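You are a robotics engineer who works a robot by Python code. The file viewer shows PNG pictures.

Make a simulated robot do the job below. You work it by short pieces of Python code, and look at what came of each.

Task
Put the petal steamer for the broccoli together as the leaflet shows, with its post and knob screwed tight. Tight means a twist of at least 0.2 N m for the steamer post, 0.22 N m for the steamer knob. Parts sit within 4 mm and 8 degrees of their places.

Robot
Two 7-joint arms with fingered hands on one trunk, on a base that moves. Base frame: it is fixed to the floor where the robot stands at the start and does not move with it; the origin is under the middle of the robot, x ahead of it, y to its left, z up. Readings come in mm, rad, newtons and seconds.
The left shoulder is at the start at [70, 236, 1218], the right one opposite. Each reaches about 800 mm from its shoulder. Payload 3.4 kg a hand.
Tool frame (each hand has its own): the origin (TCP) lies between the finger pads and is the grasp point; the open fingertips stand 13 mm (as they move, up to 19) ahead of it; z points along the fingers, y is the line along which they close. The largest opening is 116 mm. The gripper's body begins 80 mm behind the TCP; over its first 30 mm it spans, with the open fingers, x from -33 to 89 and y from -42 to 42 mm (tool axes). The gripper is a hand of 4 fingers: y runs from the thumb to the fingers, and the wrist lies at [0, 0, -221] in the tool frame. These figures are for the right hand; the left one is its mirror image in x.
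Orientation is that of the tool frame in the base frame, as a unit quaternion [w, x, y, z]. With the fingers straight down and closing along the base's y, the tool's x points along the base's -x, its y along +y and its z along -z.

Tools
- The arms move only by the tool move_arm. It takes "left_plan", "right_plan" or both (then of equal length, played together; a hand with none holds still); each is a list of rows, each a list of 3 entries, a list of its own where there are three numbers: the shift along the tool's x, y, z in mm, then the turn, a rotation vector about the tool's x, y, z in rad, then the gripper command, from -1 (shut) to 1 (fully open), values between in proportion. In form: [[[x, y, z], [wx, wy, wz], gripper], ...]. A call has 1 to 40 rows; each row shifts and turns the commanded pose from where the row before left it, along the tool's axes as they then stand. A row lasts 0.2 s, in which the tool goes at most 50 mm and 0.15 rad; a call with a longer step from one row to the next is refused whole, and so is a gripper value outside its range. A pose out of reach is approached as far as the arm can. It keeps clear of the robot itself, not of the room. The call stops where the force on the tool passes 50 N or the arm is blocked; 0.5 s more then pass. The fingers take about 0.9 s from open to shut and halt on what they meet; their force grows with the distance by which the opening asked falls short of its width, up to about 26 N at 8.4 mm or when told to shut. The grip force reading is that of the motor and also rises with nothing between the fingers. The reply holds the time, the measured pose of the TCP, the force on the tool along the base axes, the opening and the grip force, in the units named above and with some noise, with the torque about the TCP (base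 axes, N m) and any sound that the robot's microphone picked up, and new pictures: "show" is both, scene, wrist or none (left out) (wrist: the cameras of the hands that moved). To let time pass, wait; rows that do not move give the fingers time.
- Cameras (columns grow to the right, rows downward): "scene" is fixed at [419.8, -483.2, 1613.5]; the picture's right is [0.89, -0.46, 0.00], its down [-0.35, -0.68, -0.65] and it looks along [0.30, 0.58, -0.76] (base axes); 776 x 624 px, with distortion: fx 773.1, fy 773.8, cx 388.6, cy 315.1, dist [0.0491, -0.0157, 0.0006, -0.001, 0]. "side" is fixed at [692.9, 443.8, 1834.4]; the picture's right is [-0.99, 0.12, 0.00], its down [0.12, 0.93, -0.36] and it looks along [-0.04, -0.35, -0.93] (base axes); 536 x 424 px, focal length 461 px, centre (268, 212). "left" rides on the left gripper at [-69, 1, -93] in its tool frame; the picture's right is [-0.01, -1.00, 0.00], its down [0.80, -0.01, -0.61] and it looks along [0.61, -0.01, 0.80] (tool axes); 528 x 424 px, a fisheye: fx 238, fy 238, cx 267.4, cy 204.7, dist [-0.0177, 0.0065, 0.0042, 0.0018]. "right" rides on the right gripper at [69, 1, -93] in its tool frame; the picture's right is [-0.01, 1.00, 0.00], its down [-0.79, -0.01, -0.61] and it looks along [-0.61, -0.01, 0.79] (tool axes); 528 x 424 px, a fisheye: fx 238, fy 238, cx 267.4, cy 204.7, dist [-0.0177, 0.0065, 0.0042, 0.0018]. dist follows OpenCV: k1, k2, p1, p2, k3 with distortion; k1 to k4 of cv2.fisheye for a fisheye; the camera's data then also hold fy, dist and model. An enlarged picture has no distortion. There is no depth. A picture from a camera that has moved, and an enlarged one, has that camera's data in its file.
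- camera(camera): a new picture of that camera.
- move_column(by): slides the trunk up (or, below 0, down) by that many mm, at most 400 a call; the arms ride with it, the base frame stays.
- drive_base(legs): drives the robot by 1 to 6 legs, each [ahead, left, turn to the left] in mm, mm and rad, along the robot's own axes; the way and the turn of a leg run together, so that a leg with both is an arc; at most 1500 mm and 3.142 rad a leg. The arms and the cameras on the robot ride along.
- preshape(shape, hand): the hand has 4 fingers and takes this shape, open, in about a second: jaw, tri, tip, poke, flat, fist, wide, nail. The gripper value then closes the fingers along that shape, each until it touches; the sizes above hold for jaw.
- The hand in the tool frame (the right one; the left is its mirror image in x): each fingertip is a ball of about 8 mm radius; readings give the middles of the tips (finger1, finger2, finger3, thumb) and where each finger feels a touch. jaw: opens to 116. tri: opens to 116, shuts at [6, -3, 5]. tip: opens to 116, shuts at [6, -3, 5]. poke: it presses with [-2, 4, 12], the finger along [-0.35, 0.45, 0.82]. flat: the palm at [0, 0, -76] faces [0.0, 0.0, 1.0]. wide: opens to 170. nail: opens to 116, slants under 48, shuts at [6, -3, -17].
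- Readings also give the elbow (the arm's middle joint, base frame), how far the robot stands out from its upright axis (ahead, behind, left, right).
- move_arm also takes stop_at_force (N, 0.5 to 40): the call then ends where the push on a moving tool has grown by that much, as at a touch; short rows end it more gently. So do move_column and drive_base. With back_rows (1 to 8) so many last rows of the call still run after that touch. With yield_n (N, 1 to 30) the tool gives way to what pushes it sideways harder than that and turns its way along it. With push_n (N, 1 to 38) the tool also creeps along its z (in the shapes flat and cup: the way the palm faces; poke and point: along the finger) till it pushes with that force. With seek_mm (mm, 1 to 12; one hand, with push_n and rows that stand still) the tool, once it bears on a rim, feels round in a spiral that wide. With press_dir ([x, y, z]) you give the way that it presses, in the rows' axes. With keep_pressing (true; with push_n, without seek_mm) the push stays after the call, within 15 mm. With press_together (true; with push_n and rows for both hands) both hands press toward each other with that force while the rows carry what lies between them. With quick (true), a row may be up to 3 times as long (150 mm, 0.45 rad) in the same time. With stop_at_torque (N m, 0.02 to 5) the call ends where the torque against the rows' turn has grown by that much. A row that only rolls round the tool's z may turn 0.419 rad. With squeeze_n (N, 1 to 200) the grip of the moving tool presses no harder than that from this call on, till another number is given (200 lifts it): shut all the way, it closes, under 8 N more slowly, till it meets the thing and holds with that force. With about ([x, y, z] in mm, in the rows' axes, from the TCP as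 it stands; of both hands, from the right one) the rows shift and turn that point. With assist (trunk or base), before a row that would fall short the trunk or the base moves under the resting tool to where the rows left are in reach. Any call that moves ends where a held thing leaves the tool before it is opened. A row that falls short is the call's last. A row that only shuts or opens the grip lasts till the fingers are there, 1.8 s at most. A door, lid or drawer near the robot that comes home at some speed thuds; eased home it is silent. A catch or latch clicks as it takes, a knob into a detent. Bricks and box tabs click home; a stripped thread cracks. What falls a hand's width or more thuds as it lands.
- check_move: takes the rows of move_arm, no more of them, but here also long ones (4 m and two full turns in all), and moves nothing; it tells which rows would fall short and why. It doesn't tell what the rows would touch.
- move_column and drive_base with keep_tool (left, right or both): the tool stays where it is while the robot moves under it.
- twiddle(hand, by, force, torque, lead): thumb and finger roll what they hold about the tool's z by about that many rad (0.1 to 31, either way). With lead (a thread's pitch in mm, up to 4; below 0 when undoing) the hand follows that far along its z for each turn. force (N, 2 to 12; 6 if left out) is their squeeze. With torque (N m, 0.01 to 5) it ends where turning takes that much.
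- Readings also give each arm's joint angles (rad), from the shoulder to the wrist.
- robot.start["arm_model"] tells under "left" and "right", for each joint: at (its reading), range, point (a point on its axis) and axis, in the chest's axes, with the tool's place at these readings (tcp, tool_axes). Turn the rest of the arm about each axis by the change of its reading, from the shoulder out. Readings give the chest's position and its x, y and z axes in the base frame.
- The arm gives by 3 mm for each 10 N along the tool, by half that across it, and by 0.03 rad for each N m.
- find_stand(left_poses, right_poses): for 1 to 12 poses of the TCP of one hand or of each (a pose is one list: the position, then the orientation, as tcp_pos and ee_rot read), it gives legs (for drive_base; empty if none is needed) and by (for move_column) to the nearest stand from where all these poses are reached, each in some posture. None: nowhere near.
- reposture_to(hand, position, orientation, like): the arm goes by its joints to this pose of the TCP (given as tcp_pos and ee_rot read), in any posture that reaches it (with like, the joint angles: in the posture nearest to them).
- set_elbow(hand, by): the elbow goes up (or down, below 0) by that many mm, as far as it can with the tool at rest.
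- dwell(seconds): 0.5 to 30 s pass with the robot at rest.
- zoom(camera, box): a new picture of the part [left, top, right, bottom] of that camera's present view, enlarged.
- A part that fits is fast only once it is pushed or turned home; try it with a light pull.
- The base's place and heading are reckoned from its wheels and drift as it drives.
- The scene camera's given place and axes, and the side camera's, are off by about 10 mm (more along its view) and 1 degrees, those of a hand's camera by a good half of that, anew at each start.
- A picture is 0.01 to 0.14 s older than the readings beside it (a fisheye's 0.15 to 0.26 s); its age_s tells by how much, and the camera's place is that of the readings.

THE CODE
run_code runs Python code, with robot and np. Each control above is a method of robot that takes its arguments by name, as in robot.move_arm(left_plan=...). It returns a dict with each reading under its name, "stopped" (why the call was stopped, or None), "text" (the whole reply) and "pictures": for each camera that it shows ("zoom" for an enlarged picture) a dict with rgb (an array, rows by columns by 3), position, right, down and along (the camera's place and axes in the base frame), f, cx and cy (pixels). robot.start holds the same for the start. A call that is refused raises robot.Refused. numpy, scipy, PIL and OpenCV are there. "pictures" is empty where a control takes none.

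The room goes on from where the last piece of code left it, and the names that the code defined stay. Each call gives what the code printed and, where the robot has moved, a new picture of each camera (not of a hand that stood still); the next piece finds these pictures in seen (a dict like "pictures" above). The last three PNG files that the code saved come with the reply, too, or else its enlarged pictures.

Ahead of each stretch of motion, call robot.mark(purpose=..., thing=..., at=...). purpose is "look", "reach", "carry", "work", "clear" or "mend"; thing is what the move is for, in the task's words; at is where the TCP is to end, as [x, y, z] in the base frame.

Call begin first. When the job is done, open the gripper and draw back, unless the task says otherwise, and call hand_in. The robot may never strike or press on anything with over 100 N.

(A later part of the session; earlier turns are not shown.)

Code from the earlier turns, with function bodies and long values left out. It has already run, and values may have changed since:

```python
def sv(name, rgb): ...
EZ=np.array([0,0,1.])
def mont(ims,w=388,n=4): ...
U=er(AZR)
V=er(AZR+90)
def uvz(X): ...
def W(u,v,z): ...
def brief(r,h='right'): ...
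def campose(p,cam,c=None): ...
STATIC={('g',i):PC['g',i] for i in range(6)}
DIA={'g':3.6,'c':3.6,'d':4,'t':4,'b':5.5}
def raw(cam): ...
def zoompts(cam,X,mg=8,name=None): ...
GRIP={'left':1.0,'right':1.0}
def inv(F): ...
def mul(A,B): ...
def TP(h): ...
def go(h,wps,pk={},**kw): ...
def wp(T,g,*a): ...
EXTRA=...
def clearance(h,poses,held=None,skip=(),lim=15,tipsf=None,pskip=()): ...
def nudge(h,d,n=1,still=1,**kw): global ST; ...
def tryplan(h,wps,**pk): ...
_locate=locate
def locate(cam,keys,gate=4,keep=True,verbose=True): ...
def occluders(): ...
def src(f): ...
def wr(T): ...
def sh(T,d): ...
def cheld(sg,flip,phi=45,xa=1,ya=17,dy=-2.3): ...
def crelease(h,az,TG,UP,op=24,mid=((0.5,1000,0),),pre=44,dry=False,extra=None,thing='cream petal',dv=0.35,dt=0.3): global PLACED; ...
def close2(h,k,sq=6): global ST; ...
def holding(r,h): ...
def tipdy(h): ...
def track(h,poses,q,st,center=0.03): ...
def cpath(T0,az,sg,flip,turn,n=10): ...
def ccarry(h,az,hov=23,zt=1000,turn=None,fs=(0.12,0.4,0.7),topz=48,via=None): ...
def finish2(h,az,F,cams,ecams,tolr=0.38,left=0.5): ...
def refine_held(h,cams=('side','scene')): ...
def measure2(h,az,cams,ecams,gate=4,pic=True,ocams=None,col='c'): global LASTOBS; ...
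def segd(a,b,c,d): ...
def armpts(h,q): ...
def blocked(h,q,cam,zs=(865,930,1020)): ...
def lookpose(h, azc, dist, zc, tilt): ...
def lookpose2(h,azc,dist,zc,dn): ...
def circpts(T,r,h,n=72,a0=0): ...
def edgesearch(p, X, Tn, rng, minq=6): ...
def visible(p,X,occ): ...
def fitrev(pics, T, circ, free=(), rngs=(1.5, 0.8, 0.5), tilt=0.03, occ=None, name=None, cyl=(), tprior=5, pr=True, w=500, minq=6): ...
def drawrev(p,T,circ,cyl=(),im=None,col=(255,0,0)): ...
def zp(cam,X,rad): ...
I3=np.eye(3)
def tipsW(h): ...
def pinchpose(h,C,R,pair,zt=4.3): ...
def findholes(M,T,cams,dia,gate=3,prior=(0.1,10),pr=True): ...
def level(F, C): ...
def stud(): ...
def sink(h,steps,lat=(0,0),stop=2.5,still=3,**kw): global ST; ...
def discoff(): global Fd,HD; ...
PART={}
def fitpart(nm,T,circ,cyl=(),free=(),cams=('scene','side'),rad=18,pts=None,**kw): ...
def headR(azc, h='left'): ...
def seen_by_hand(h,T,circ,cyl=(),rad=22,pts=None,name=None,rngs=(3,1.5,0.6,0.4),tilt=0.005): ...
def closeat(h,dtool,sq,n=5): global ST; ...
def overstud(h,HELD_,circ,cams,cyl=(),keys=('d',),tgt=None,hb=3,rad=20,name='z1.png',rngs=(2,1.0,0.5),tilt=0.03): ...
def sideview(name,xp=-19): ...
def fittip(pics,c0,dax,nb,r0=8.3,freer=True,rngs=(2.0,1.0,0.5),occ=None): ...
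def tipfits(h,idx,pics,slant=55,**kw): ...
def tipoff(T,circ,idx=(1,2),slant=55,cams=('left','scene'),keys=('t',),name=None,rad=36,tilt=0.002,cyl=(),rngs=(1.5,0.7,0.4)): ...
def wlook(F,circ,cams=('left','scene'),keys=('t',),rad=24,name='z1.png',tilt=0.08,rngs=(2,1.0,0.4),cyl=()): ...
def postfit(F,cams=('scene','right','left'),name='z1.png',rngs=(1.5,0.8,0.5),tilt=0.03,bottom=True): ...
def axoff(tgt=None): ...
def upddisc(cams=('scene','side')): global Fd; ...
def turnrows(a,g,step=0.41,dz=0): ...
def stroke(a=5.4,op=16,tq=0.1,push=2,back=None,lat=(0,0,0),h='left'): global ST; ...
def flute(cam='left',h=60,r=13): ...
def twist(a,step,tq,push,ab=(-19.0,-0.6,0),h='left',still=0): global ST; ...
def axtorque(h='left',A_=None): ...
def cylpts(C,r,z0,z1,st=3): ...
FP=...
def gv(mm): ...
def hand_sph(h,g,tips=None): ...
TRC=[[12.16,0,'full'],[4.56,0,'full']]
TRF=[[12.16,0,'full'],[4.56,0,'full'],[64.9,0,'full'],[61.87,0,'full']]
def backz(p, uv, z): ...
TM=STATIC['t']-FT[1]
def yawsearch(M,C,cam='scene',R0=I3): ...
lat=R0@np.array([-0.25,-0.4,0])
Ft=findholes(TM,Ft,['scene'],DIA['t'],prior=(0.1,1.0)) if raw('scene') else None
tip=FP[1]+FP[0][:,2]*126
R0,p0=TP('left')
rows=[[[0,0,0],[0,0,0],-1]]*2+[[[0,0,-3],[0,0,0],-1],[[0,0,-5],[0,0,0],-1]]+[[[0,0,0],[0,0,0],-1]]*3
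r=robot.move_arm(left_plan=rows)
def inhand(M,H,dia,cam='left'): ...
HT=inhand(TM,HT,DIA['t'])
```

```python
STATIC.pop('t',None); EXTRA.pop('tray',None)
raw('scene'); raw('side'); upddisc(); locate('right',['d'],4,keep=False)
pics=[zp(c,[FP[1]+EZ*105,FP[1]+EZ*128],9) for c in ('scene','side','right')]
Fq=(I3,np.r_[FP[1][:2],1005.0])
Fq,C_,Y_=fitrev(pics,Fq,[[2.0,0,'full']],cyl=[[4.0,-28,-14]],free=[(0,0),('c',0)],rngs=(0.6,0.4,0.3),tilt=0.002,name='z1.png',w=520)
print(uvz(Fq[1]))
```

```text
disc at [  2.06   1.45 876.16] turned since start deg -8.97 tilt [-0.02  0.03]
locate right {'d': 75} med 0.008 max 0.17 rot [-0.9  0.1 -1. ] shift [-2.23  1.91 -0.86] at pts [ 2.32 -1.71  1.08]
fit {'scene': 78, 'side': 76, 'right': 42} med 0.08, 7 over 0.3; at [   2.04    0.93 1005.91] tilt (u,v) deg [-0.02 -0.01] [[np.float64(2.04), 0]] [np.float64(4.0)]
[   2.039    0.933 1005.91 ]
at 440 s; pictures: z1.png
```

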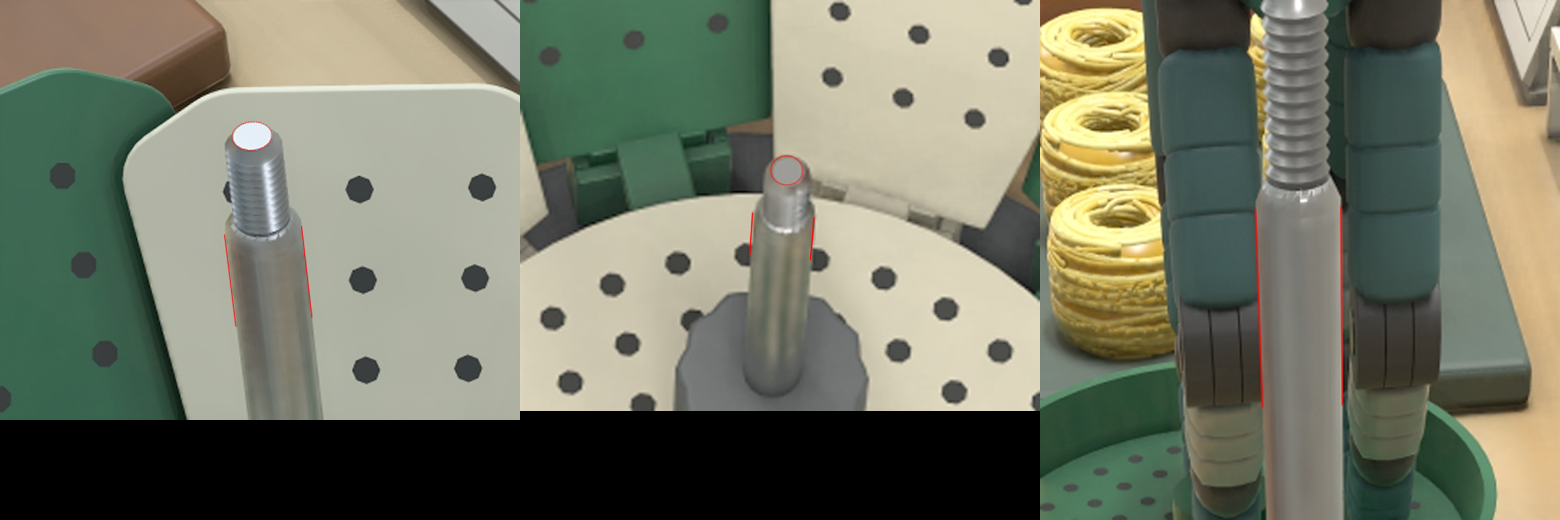

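```python
TIP=Fq[1].copy()
raw('left'); T0=TP('left'); F0=mul(T0,HT)
def at(C): return mul(level(F0,C),inv(HT))
Cend=TIP+EZ*(14+5)
wps=[wp(at(F0[1]+EZ*50-V*5),-1),wp(at(W(8,230,1000)),-1),wp(at(W(4,110,1045)),-1),wp(at(Cend+EZ*18+V*8),-1),wp(at(Cend),-1,1.5)]
ok,t,poses=tryplan('left',wps); print(ok,t,len(poses))
for p,R_,g in poses: print(uvz(R_@HT[1]+p).round(0),end=' ')
r=go('left',wps,still=4); print(r['left_fingertips'],r.get('left_touch'))
HT=inhand(TM,HT,DIA['t'])
raw('scene'); raw('side')
F=findholes(TM,mul(TP('left'),HT),['scene','side'],DIA['t'],gate=4,prior=(0.05,3))
def rel(F,hb=14,tgt=None):
    d=F[1]-F[0][:,2]*hb-(TIP if tgt is None else tgt); print('bottom from the tip',np.array([d@U,d@V,d[2]]).round(2)); return d
d=rel(F); print('by the arm:'); rel(mul(TP('left'),HT))
sv('z1.png',mont([drawrev(zp(c,F[1],70),F,TRF) for c in ('scene','side')],750,2))
```

```text
True every row is in reach 13
[ 13. 337. 864.] [ 13. 328. 894.] [ 11. 303. 924.] [ 10. 275. 953.] [  9. 247. 981.] [   8.  215. 1004.] [   6.  178. 1019.] [   5.  140. 1033.] [   4.  102. 1043.] [   3.   62. 1044.] [   2.   25. 1042.] [   2.    5. 1034.] [   2.    1. 1025.] t 443.8 stop None pos [626.8, 83.7, 1030.1] F [-0.7, 0.4, -0.2] T [-0.01, -0.01, 0.0] open 11.1 grip 13.5 q [1.354, 0.04, -1.347, 1.501, 1.328, -1.738, -0.162]
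[[-18.9, 18.1, 3.4], [18.5, 5.3, 4.1], [18.2, -5.8, 4.1], [-18.9, -14.9, 4.3]] [[-17.8, 13.5, 4.6], None, None, [-19.4, -10.0, 4.2]]
in the hand [-17.43   1.24   2.35] axis [ 0.009  0.009 -1.   ]
[('scene', 55), ('side', 17)] med 0.026 max 1.15 at [   0.18    3.51 1026.82] tilt (u,v) deg [0.02 0.72]
bottom from the tip [-1.86  2.4   6.91]
by the arm:
bottom from the tip [-0.47  1.86  6.79]
at 444 s; pictures: scene, left, side, z1.png
```

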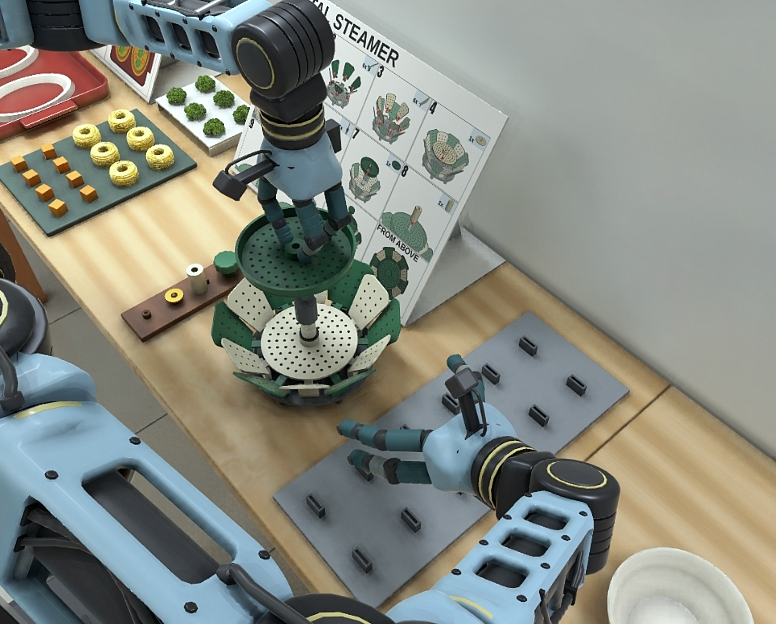

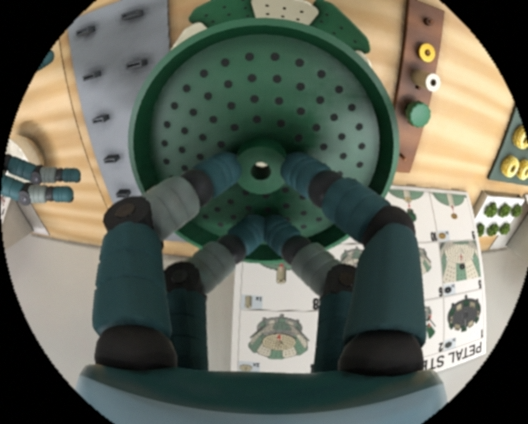

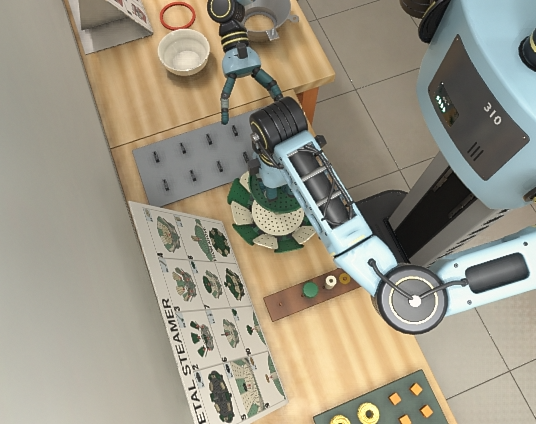

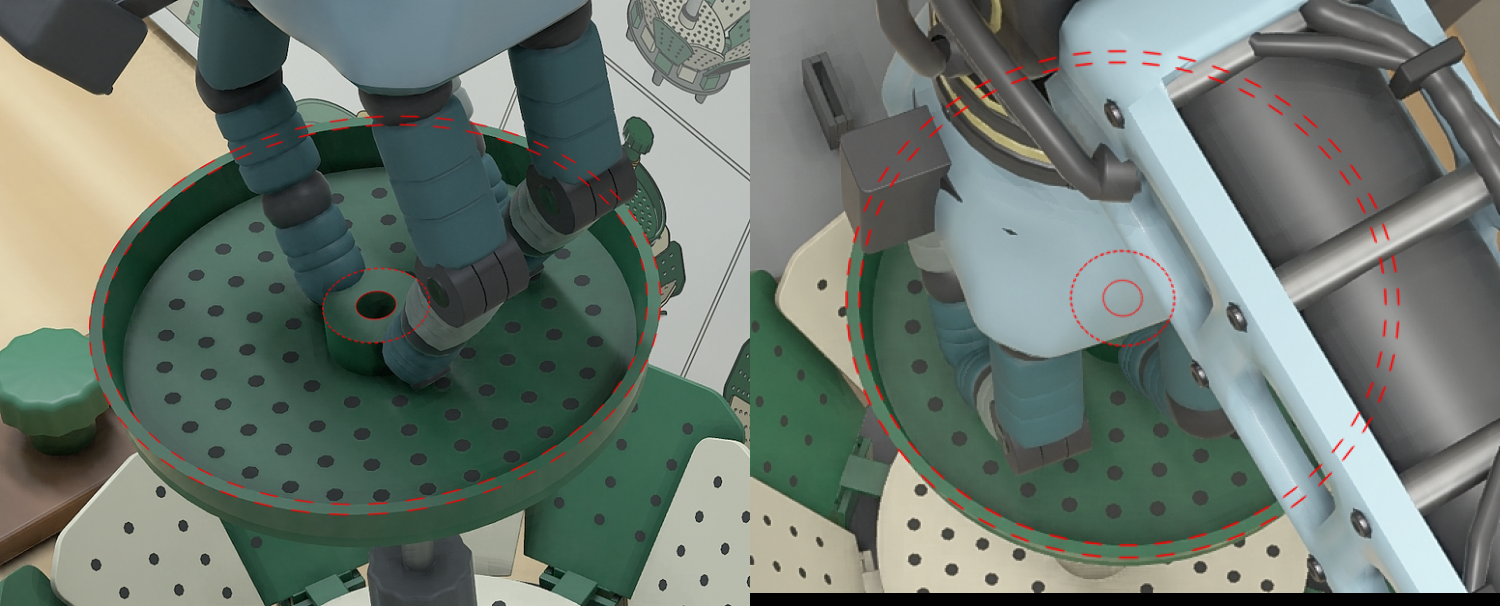

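```python
def trayfit(F):
    raw('scene'); raw('side')
    F=findholes(TM,F,['scene','side'],DIA['t'],gate=4,prior=(0.05,3)); return F,rel(F)
dd=-np.r_[d[:2],0]*0.8-EZ*4.5
r=nudge('left',dd,n=2,still=4)
F,d=trayfit((F[0],F[1]+dd))
HT=inhand(TM,HT,DIA['t'])
sv('z1.png',zp('left',mul(TP('left'),HT)[1],14)['rgb'])
```

```text
t 445.0 stop None pos [628.8, 80.7, 1025.5] F [0.1, -0.4, -0.6] T [0.01, -0.01, -0.03] open 11.1 grip 14.1 q [1.347, 0.026, -1.356, 1.48, 1.319, -1.728, -0.169]
[('scene', 55), ('side', 19)] med 0.046 max 0.37 at [   1.73   -0.16 1022.03] tilt (u,v) deg [0.06 0.68]
bottom from the tip [-0.33 -1.26  2.12]
in the hand [-17.45   1.24   2.35] axis [ 0.009  0.008 -1.   ]
at 445 s; pictures: scene, left, side, z1.png
```

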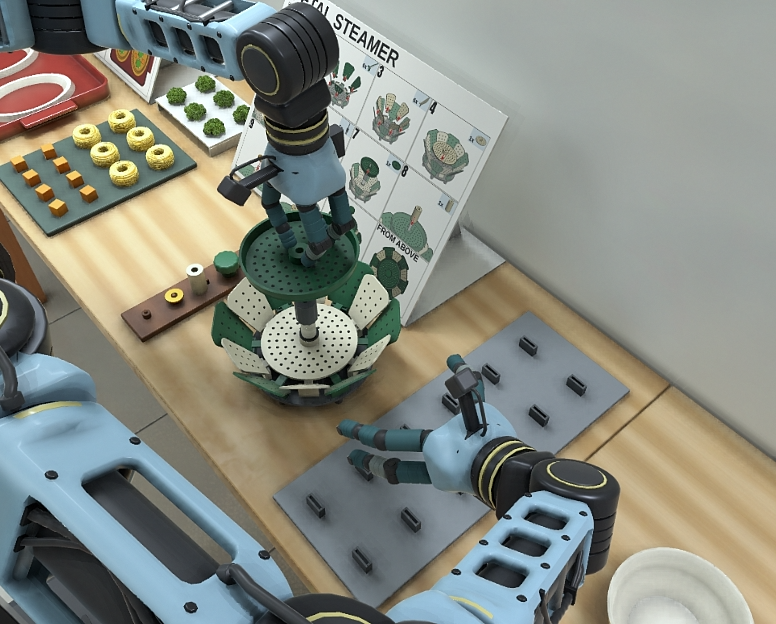

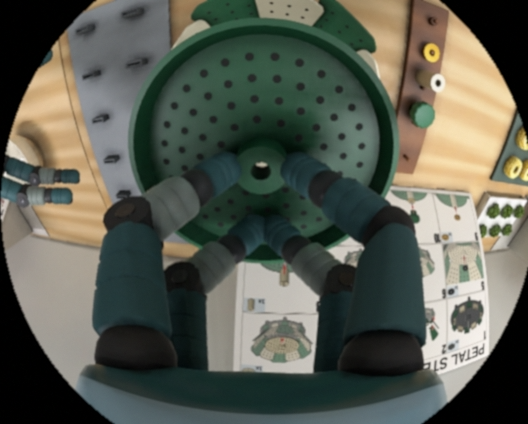

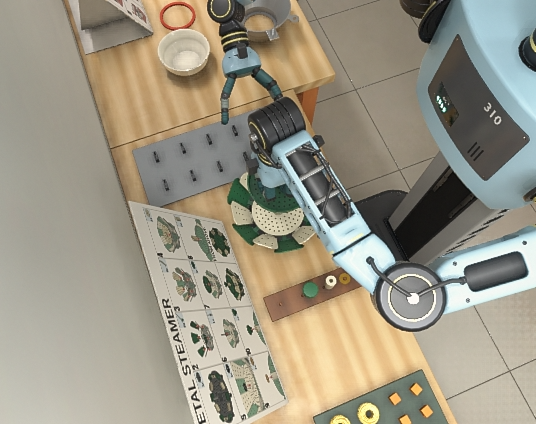

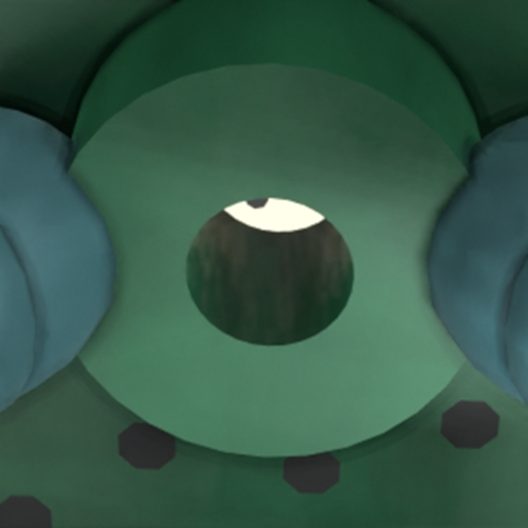

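```python
lat=U*0.1+V*0.4
r=sink('left',[1,2,3,3,2],lat=lat[:2],stop=2.5,still=3)
F,d=trayfit((F[0],F[1]+lat-EZ*11))
HT=inhand(TM,HT,DIA['t'])
sv('z1.png',zp('left',mul(TP('left'),HT)[1],14)['rgb'])
```

```text
t 446.5 stop stopped in row 5 (left hand): the force on the tool changed by as much as was asked; the commanded pose now lies on the row's line, as far along as the tool got pos [630.2, 80.8, 1021.4] F [-0.7, -1.0, -0.7] T [-0.01, -0.02, 0.0] open 11.0 grip 14.2 q [1.34, 0.026, -1.361, 1.477, 1.312, -1.721, -0.173]
mean force None [[-17.8, 12.1, 4.3], None, None, [-19.0, -10.0, 4.1]]
[('scene', 55), ('side', 18)] med 0.037 max 0.89 at [   1.99   -0.62 1017.51] tilt (u,v) deg [0.06 0.89]
bottom from the tip [-0.06 -1.77 -2.39]
in the hand [-17.45   1.13   2.36] axis [ 0.008  0.006 -1.   ]
at 447 s; pictures: scene, left, side, z1.png
```

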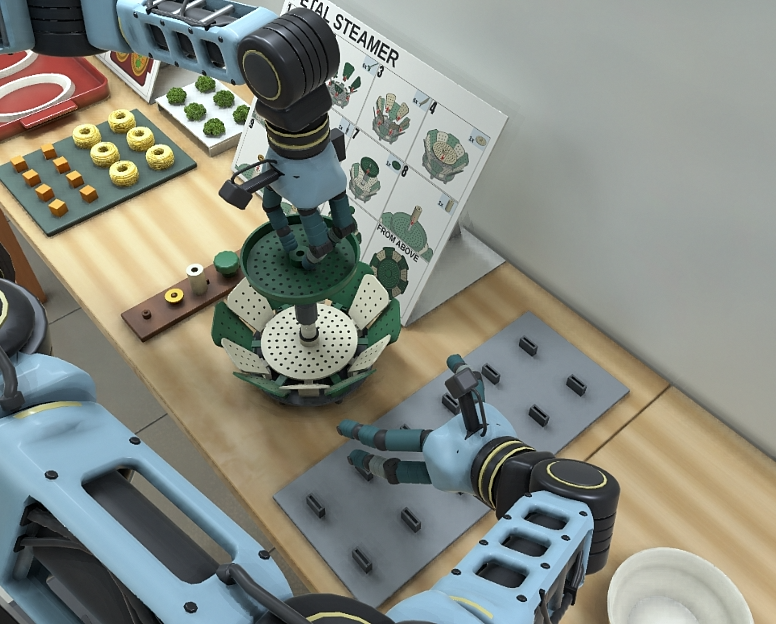

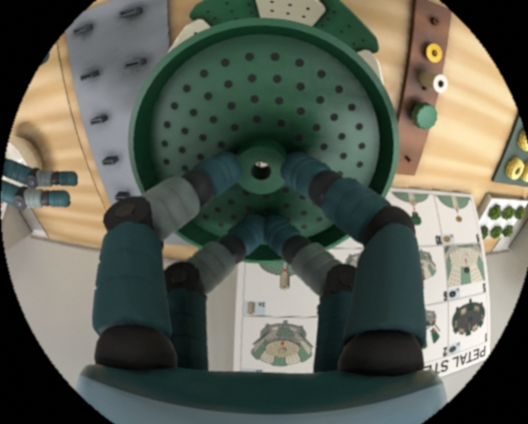

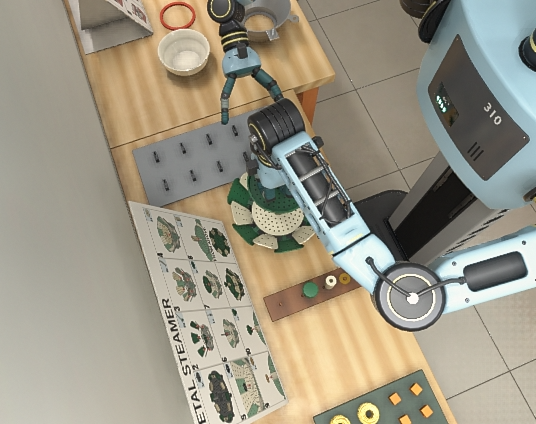

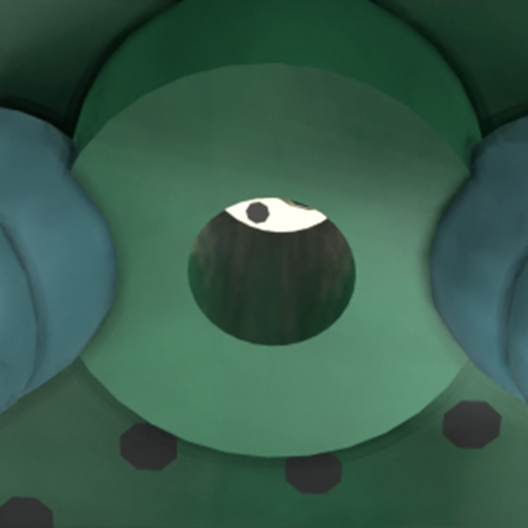

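```python
upddisc(('scene','side'))
lat=V*1.1
r=sink('left',[0,1,2,2,2],lat=lat[:2],stop=3.0,still=3)
F,d=trayfit((F[0],F[1]+lat-EZ*7)); upddisc(('scene','side'))
HT=inhand(TM,HT,DIA['t'])
sv('z1.png',zp('left',mul(TP('left'),HT)[1],14)['rgb'])
```

```text
disc at [  2.07   1.45 876.15] turned since start deg -8.96 tilt [-0.01  0.01]
t 448.3 stop None pos [629.0, 80.0, 1013.8] F [0.3, -0.2, -0.4] T [0.06, 0.01, 0.02] open 11.0 grip 14.1 q [1.33, 0.03, -1.37, 1.475, 1.302, -1.709, -0.176]
mean force [-0.2, -0.21, -0.36] [[-17.1, 11.9, 4.2], None, None, [-18.8, -9.7, 3.5]]
[('scene', 55), ('side', 18)] med 0.042 max 0.93 at [   2.52    0.07 1010.5 ] tilt (u,v) deg [0.08 0.9 ]
bottom from the tip [ 0.46 -1.08 -9.4 ]
disc at [  2.06   1.44 876.15] turned since start deg -8.96 tilt [-0.01  0.01]
in the hand [-17.46   1.15   2.37] axis [ 0.01   0.005 -1.   ]
at 448 s; pictures: scene, left, side, z1.png
```

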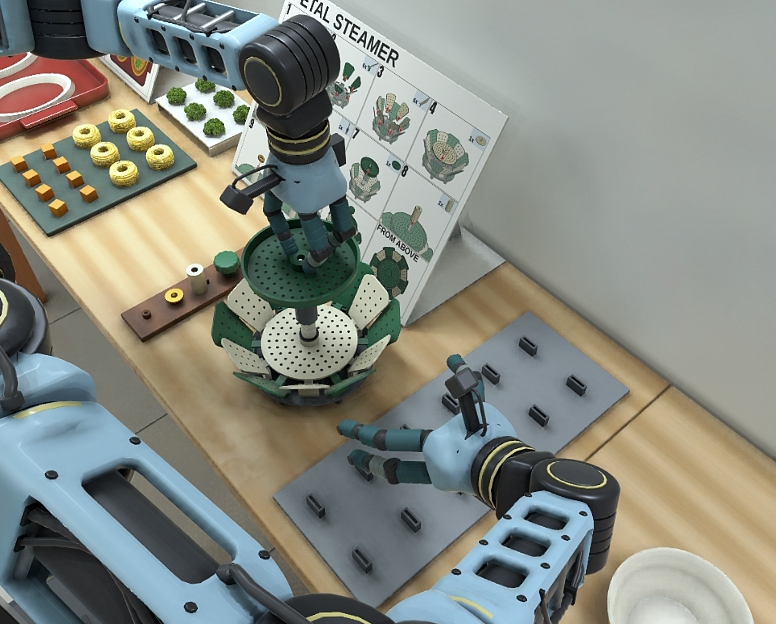

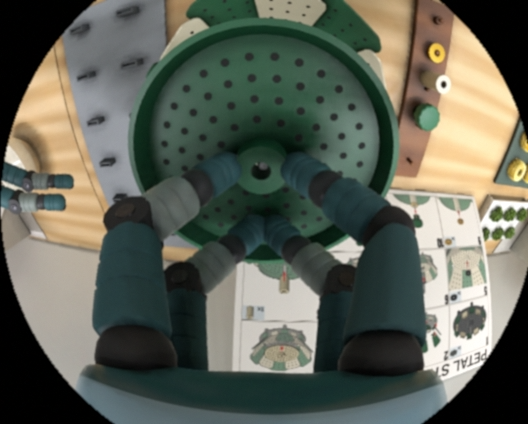

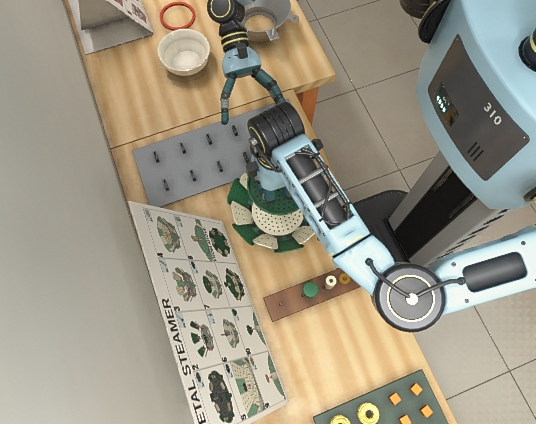

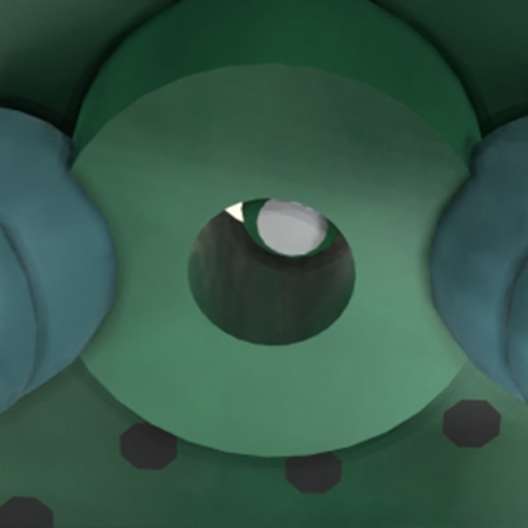

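```python
lat=V*0.9-U*0.15
r=sink('left',[0,0.5,1.5,2,3,4,4],lat=lat[:2],stop=3.5,still=2)
F,d=trayfit((F[0],F[1]+lat-EZ*15)); upddisc(('scene','side'))
HT=inhand(TM,HT,DIA['t'])
sv('z1.png',zp('left',mul(TP('left'),HT)[1],14)['rgb'])
```

```text
t 450.3 stop None pos [628.2, 81.7, 999.0] F [0.5, -0.4, -0.4] T [-0.03, 0.0, -0.01] open 10.6 grip 14.2 q [1.302, 0.035, -1.391, 1.478, 1.279, -1.682, -0.178]
mean force [0.33, 0.41, -0.61] [[-18.0, 12.1, 3.9], None, None, [-19.1, -11.2, 4.0]]
[('scene', 54), ('side', 17)] med 0.048 max 0.73 at [  1.42   1.33 994.16] tilt (u,v) deg [-0.1   2.79]
bottom from the tip [ -0.6   -0.29 -25.73]
disc at [  2.07   1.45 876.15] turned since start deg -8.95 tilt [0.   0.01]
in the hand [-17.43   1.02   2.41] axis [ 0.004  0.001 -1.   ]
at 450 s; pictures: scene, left, side, z1.png
```

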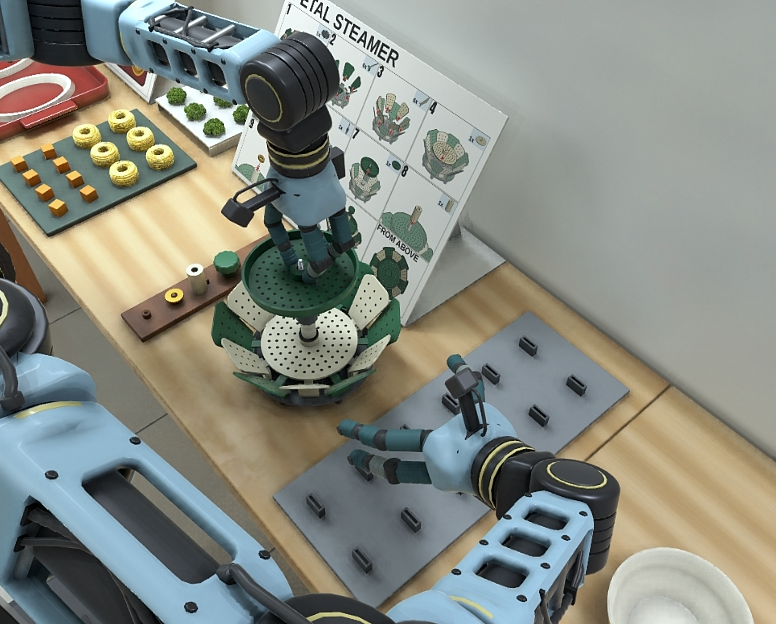

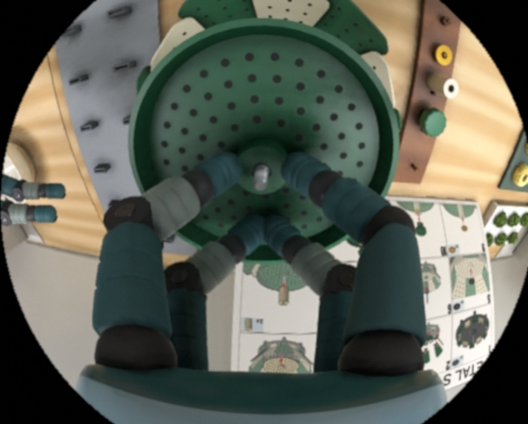

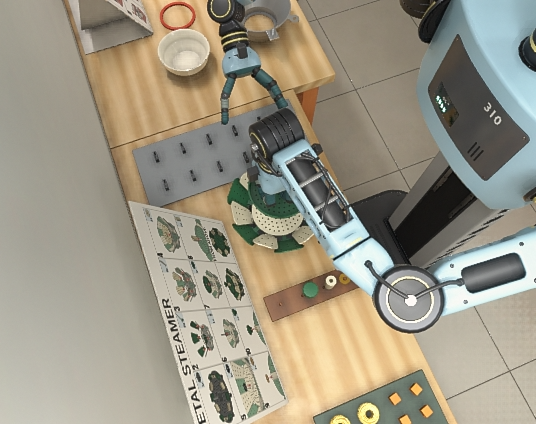

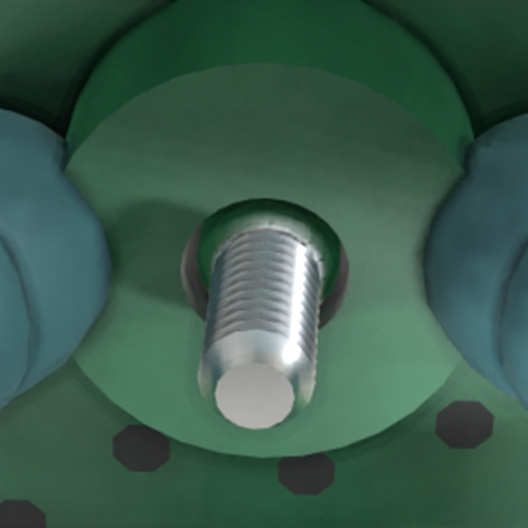

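```python
lat=-V*0.2+U*0.2
r=sink('left',[3,5,5,5,5,5,5,3,2,1.5,1,1,1],lat=lat[:2],stop=3.5,still=3)
F,d=trayfit(level(F,np.r_[TIP[:2],mul(TP('left'),HT)[1][2]])); upddisc(('scene',))
HT=inhand(TM,HT,DIA['t'])
sv('z1.png',mont([zp('left',mul(TP('left'),HT)[1],30)['rgb'],zp('right',F[1]-EZ*20,70)['rgb']],700,2))
```

```text
t 453.7 stop None pos [627.5, 79.8, 957.4] F [0.6, 0.8, 0.4] T [0.05, 0.03, 0.0] open 11.1 grip 13.4 q [1.239, 0.031, -1.443, 1.44, 1.222, -1.613, -0.201]
mean force [-0.83, 1.42, 0.46] [[-18.1, 12.1, 4.0], None, None, [-19.1, -10.3, 3.4]]
[('scene', 53), ('side', 20)] med 0.041 max 0.79 at [  1.94   0.65 953.21] tilt (u,v) deg [0.35 2.06]
bottom from the tip [ -0.19  -0.79 -66.7 ]
disc at [  1.82   0.94 876.74] turned since start deg -8.95 tilt [0.04 0.05]
in the hand [-17.49   0.35   2.33] axis [ 0.01  -0.021 -1.   ]
at 454 s; pictures: scene, left, side, z1.png
```

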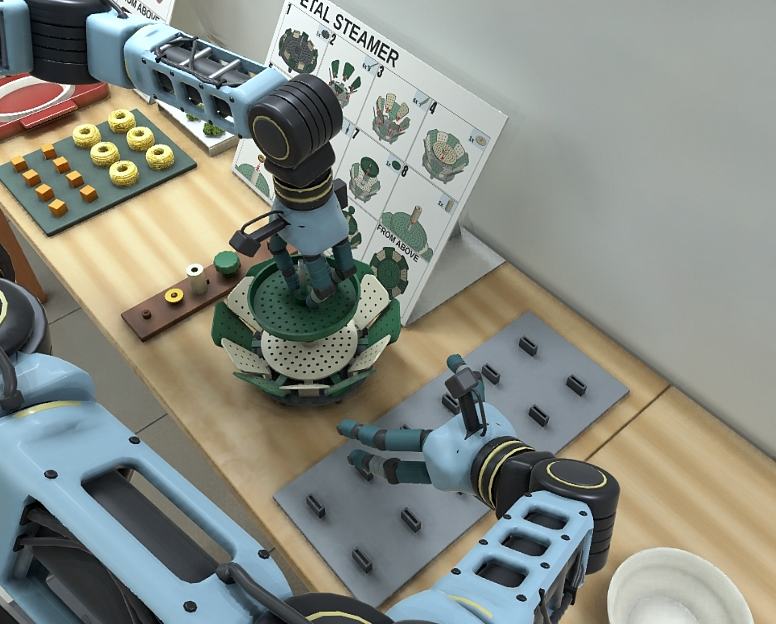

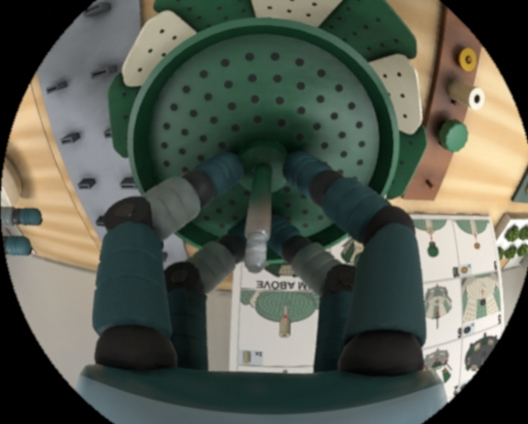

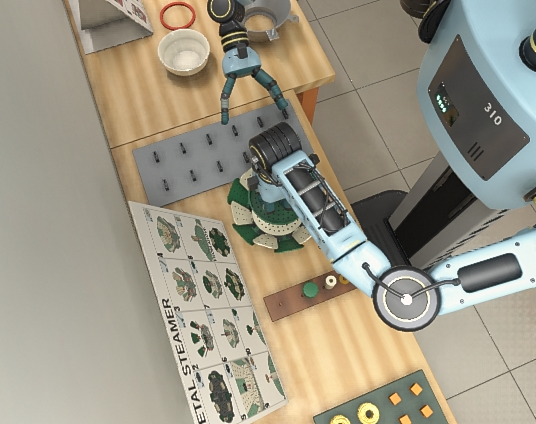

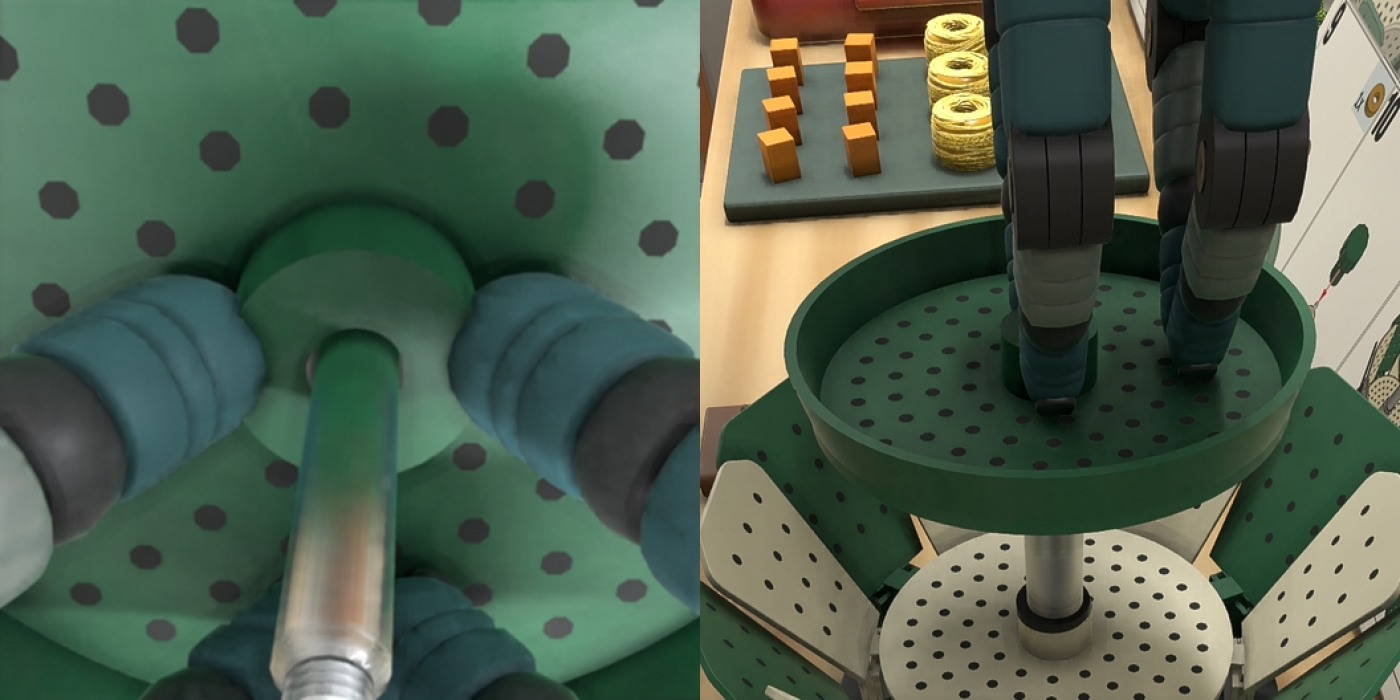

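```python
FTR=level(F,np.r_[TIP[:2],953.2])
EXTRA['tray2']=cylpts(TIP,65,939,953.2,4)
TS=PART['sleeve'][0]; print(uvz(TS[1]))
raw('left'); R0,p0=TP('left')
robot.mark(purpose='clear',thing='green tray',at=[float(x) for x in p0+EZ*72])
r=robot.move_arm(left_plan=[[[0,0,0],[0,0,0],gv(36)]]); ST=r; GRIP['left']=gv(36); brief(r,'left'); raw('left'); R0,p0=TP('left')
R=headR(180); T=pinchpose('left',TS[1]+EZ*16,R,19.0)
wps=[(p0+EZ*72,R,gv(36)),(W(-25,100,1022),R,gv(36)),(T[1]+EZ*62,R,gv(36)),(T[1],R,gv(36),1.3)]
ok,t,poses=tryplan('left',wps); print(ok,t,len(poses)); out=clearance('left',poses,lim=25)
if ok and all(v[0]>4 or v[1]<=1 for v in out.values()):
    robot.mark(purpose='reach',thing='cream sleeve',at=[float(x) for x in T[1]-EZ*24])
    r=go('left',wps,still=4); print(r['left_fingertips'])
    raw('scene'); raw('side'); upddisc(('scene','side'))
    FTR=findholes(TM,FTR,['scene','side'],DIA['t'],gate=4,prior=(0.05,3)); STATIC['t']=TM@FTR[0].T+FTR[1]
```

```text
[-42.804 192.764 867.262]
t 455.2 stop None pos [628.0, 79.1, 956.9] F [0.4, -2.3, -1.1] T [0.04, -0.04, 0.03] open 30.5 grip 0.0 q [1.239, 0.031, -1.443, 1.44, 1.222, -1.611, -0.199]
True every row is in reach 12
left clearances {('hand', 'post'): (6.5, 3), ('hand', 'tray2'): (8.4, 1), ('hand', 'sleeve'): (12.9, 12)}
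t 458.7 stop None pos [504.8, 250.5, 886.6] F [0.7, 0.3, -0.4] T [-0.01, 0.01, 0.02] open 35.7 grip 0.0 q [1.073, 0.764, -1.569, 2.142, 1.079, -1.478, -0.175]
[[-18.8, 25.7, 3.9], [18.6, 25.5, 4.3], [19.2, -25.8, 5.3], [-18.1, -25.4, 5.4]]
disc at [  2.04   2.88 876.12] turned since start deg -8.95 tilt [-0.01 -0.04]
[('scene', 77), ('side', 81)] med 0.066 max 0.69 at [  1.81   2.71 952.9 ] tilt (u,v) deg [0.02 0.04]
at 459 s; pictures: scene, left, side, 3047_zoom.png, 3048_zoom.png, 3049_zoom.png
```

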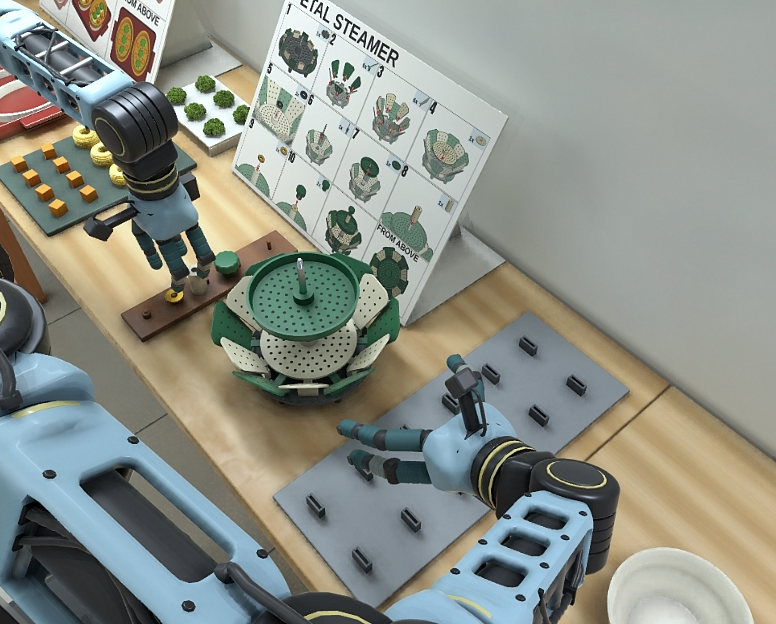

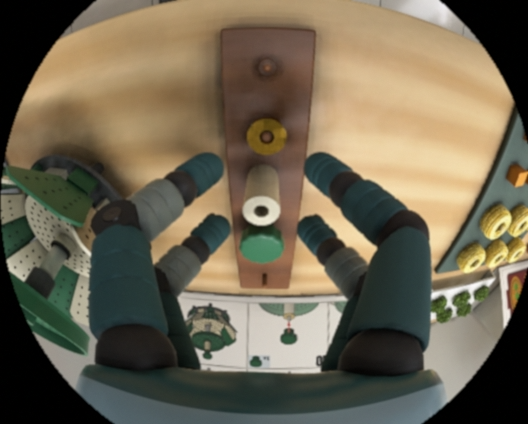

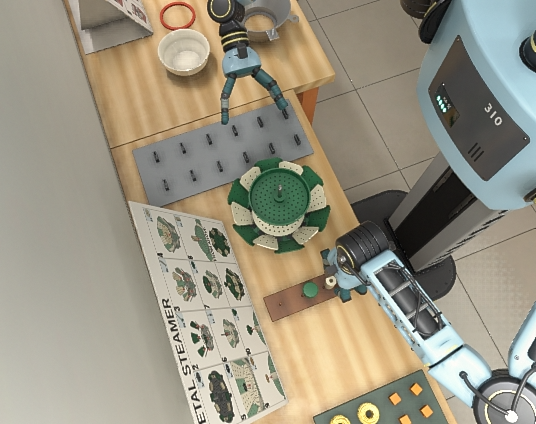

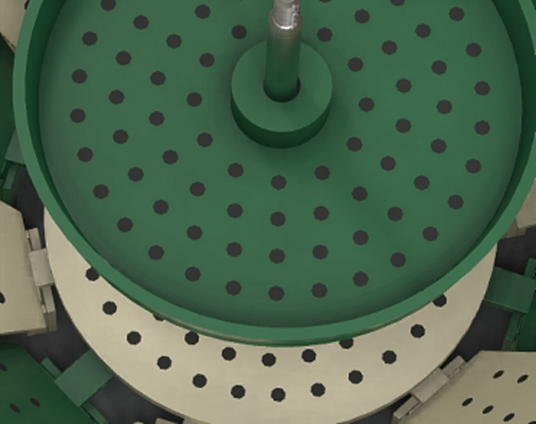

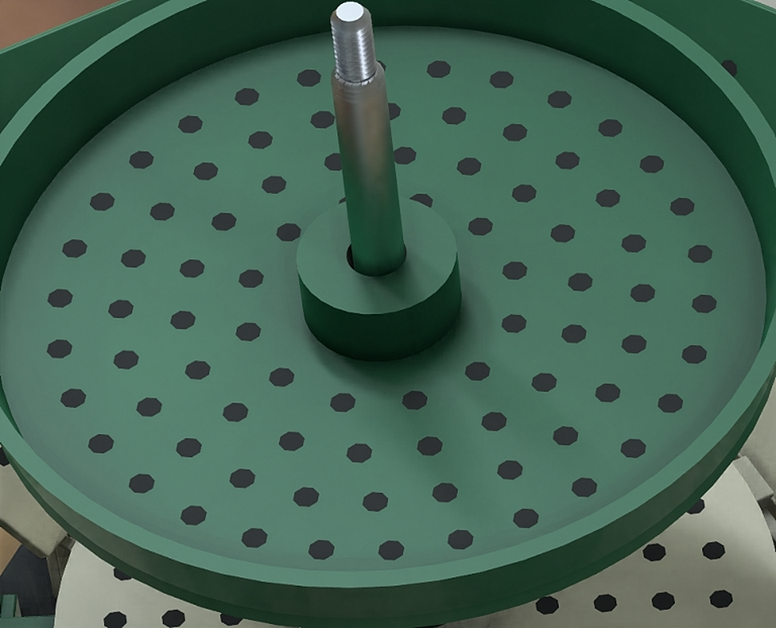

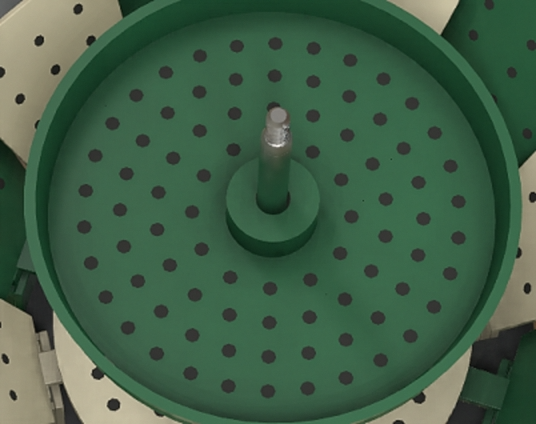

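```python
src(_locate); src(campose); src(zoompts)
SC=[[10.96,0,'full'],[4.56,0,'full'],[10.96,-38,'near']]; SY=[[10.96,-34,-4]]
raw('left')
pf=[zp(c,[TS[1],TS[1]-EZ*38],16) for c in ('scene','side')]; pl=zp('left',[TS[1],TS[1]-EZ*38],16)
Ff,_,_=fitrev(pf,(I3,TS[1]),SC,cyl=SY,rngs=(1,0.6,0.4),tilt=0.002,occ=occluders())
Fl,_,_=fitrev([pl],(I3,TS[1]),SC,cyl=SY,rngs=(2.5,1.2,0.6,0.4),tilt=0.002,occ=occluders())
print('in the tool',mul(inv(TP('left')),Fl)[1].round(2))
sv('z1.png',mont([drawrev(p,Ff,SC,SY) for p in pf]+[drawrev(pl,Fl,SC,SY)],520,3))
```

```text
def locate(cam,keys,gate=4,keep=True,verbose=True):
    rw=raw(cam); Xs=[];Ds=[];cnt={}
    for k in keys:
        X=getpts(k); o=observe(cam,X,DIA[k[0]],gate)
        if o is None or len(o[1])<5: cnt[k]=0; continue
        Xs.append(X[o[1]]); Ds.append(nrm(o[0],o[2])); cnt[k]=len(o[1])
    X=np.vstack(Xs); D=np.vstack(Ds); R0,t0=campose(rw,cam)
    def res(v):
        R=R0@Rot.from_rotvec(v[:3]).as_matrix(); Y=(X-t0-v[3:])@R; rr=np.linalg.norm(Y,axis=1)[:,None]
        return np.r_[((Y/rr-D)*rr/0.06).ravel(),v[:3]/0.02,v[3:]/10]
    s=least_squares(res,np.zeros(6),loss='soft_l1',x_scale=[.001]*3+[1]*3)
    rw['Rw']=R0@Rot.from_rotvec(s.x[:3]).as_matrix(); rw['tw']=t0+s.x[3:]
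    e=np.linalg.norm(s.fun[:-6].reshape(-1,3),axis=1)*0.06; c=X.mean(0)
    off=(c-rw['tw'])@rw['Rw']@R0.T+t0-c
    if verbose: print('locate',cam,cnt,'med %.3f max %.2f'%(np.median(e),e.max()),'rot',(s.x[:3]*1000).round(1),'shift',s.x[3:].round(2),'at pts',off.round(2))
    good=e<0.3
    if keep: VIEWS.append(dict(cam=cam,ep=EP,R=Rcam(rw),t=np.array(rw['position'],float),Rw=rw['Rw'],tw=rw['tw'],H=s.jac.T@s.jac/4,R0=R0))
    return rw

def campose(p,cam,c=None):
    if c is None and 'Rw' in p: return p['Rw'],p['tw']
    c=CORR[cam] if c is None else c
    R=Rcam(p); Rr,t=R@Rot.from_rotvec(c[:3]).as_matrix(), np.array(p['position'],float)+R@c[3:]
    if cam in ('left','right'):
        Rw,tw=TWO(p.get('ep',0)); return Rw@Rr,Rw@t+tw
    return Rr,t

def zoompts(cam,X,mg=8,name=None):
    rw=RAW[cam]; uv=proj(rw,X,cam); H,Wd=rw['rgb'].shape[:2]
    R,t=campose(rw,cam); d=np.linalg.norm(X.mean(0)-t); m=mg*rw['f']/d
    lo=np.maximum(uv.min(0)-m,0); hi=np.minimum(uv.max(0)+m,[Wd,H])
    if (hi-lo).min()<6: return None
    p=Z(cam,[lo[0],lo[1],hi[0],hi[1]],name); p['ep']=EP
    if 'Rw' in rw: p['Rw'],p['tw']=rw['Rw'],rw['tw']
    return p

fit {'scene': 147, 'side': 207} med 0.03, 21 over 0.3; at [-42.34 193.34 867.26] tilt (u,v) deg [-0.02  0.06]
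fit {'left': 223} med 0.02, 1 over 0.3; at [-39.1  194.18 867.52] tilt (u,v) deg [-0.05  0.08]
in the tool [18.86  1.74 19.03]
at 459 s; pictures: z1.png
```

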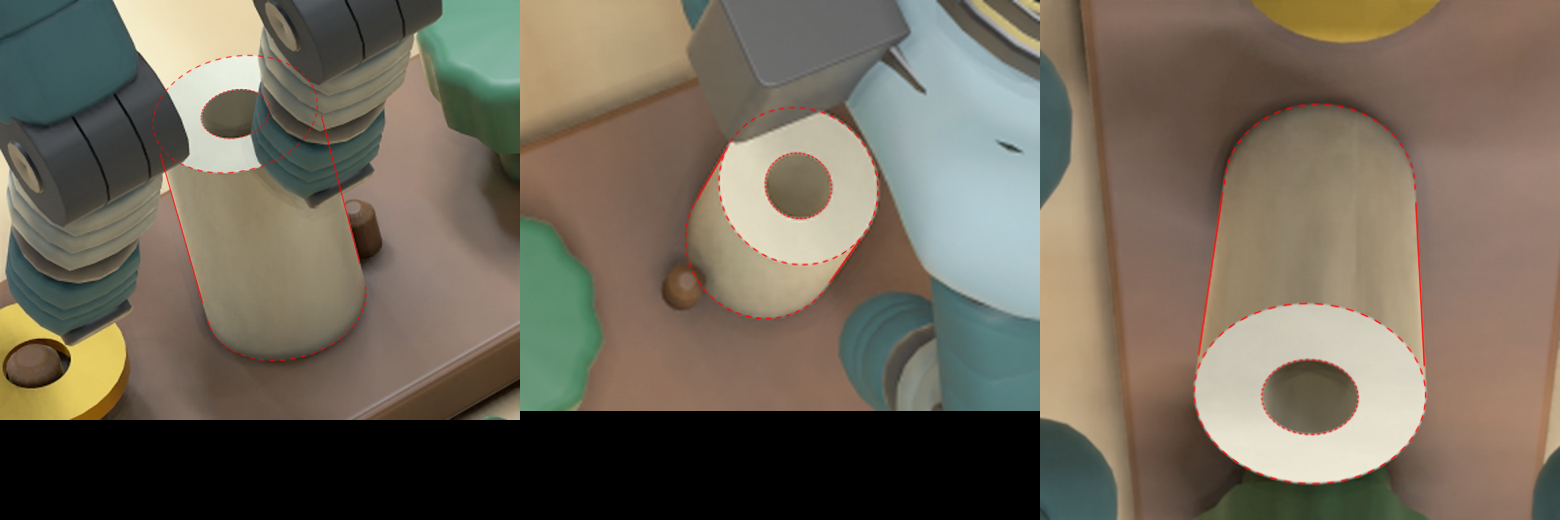

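```python
FS=(I3,Ff[1].copy())
def fixon(F,circ,cyl=(),ext=38,rad=16,guess=None):
    rw=raw('left')
    if guess is not None:
        R,t=campose(rw,'left'); rw['Rw'],rw['tw']=R,t+guess
    pl=zp('left',[F[1],F[1]-EZ*ext],rad)
    Fl,_,_=fitrev([pl],F,circ,cyl=cyl,rngs=(2.5,1.2,0.6,0.4),tilt=0.002,occ=occluders())
    R,t=campose(rw,'left'); rw['Rw'],rw['tw']=R,t+F[1]-Fl[1]; return (0 if guess is None else guess)+F[1]-Fl[1]
def tipsoff(F,idx,cams=('left','scene','side'),slant=35,rad=36,name='z1.png',circ=(),cyl=()):
    R_,p_=TP('left'); c0=np.array(ST['left_fingertips'])[list(idx)].mean(0)@R_.T+p_
    pics=[zp(c,c0,rad) for c in cams]
    c,ims=tipfits('left',idx,pics,slant,r0=8.0,freer=False); d=R_.T@(F[1]-c.mean(0))
    print('in the tool',(R_.T@(F[1]-p_)).round(2),'from the middle of the tips',d.round(2))
    sv(name,mont([drawrev(p,F,circ,cyl,im=im) for p,im in zip(pics,ims)],1500//len(pics),len(pics))); return d
G=fixon(FS,SC,SY,guess=Ff[1]-Fl[1]); print(G)
d=tipsoff(FS,(1,2),circ=SC,cyl=SY)
```

```text
fit {'left': 223} med 0.02, 1 over 0.3; at [-42.3  193.33 867.17] tilt (u,v) deg [-0.05  0.08]
[-2.985 -1.593 -0.177]
 tip 1 reads [18.6 25.5  4.3] seen at [19.26 26.05  3.8 ] r 7.99 [38, 25, 9] med 0.06
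 tip 2 reads [ 19.2 -25.8   5.3] seen at [ 19.14 -25.94   4.  ] r 7.99 [38, 31, 44] med 0.06
in the tool [18.91  1.76 19.11] from the middle of the tips [-0.29  1.7  15.21]
at 459 s; pictures: z1.png
```

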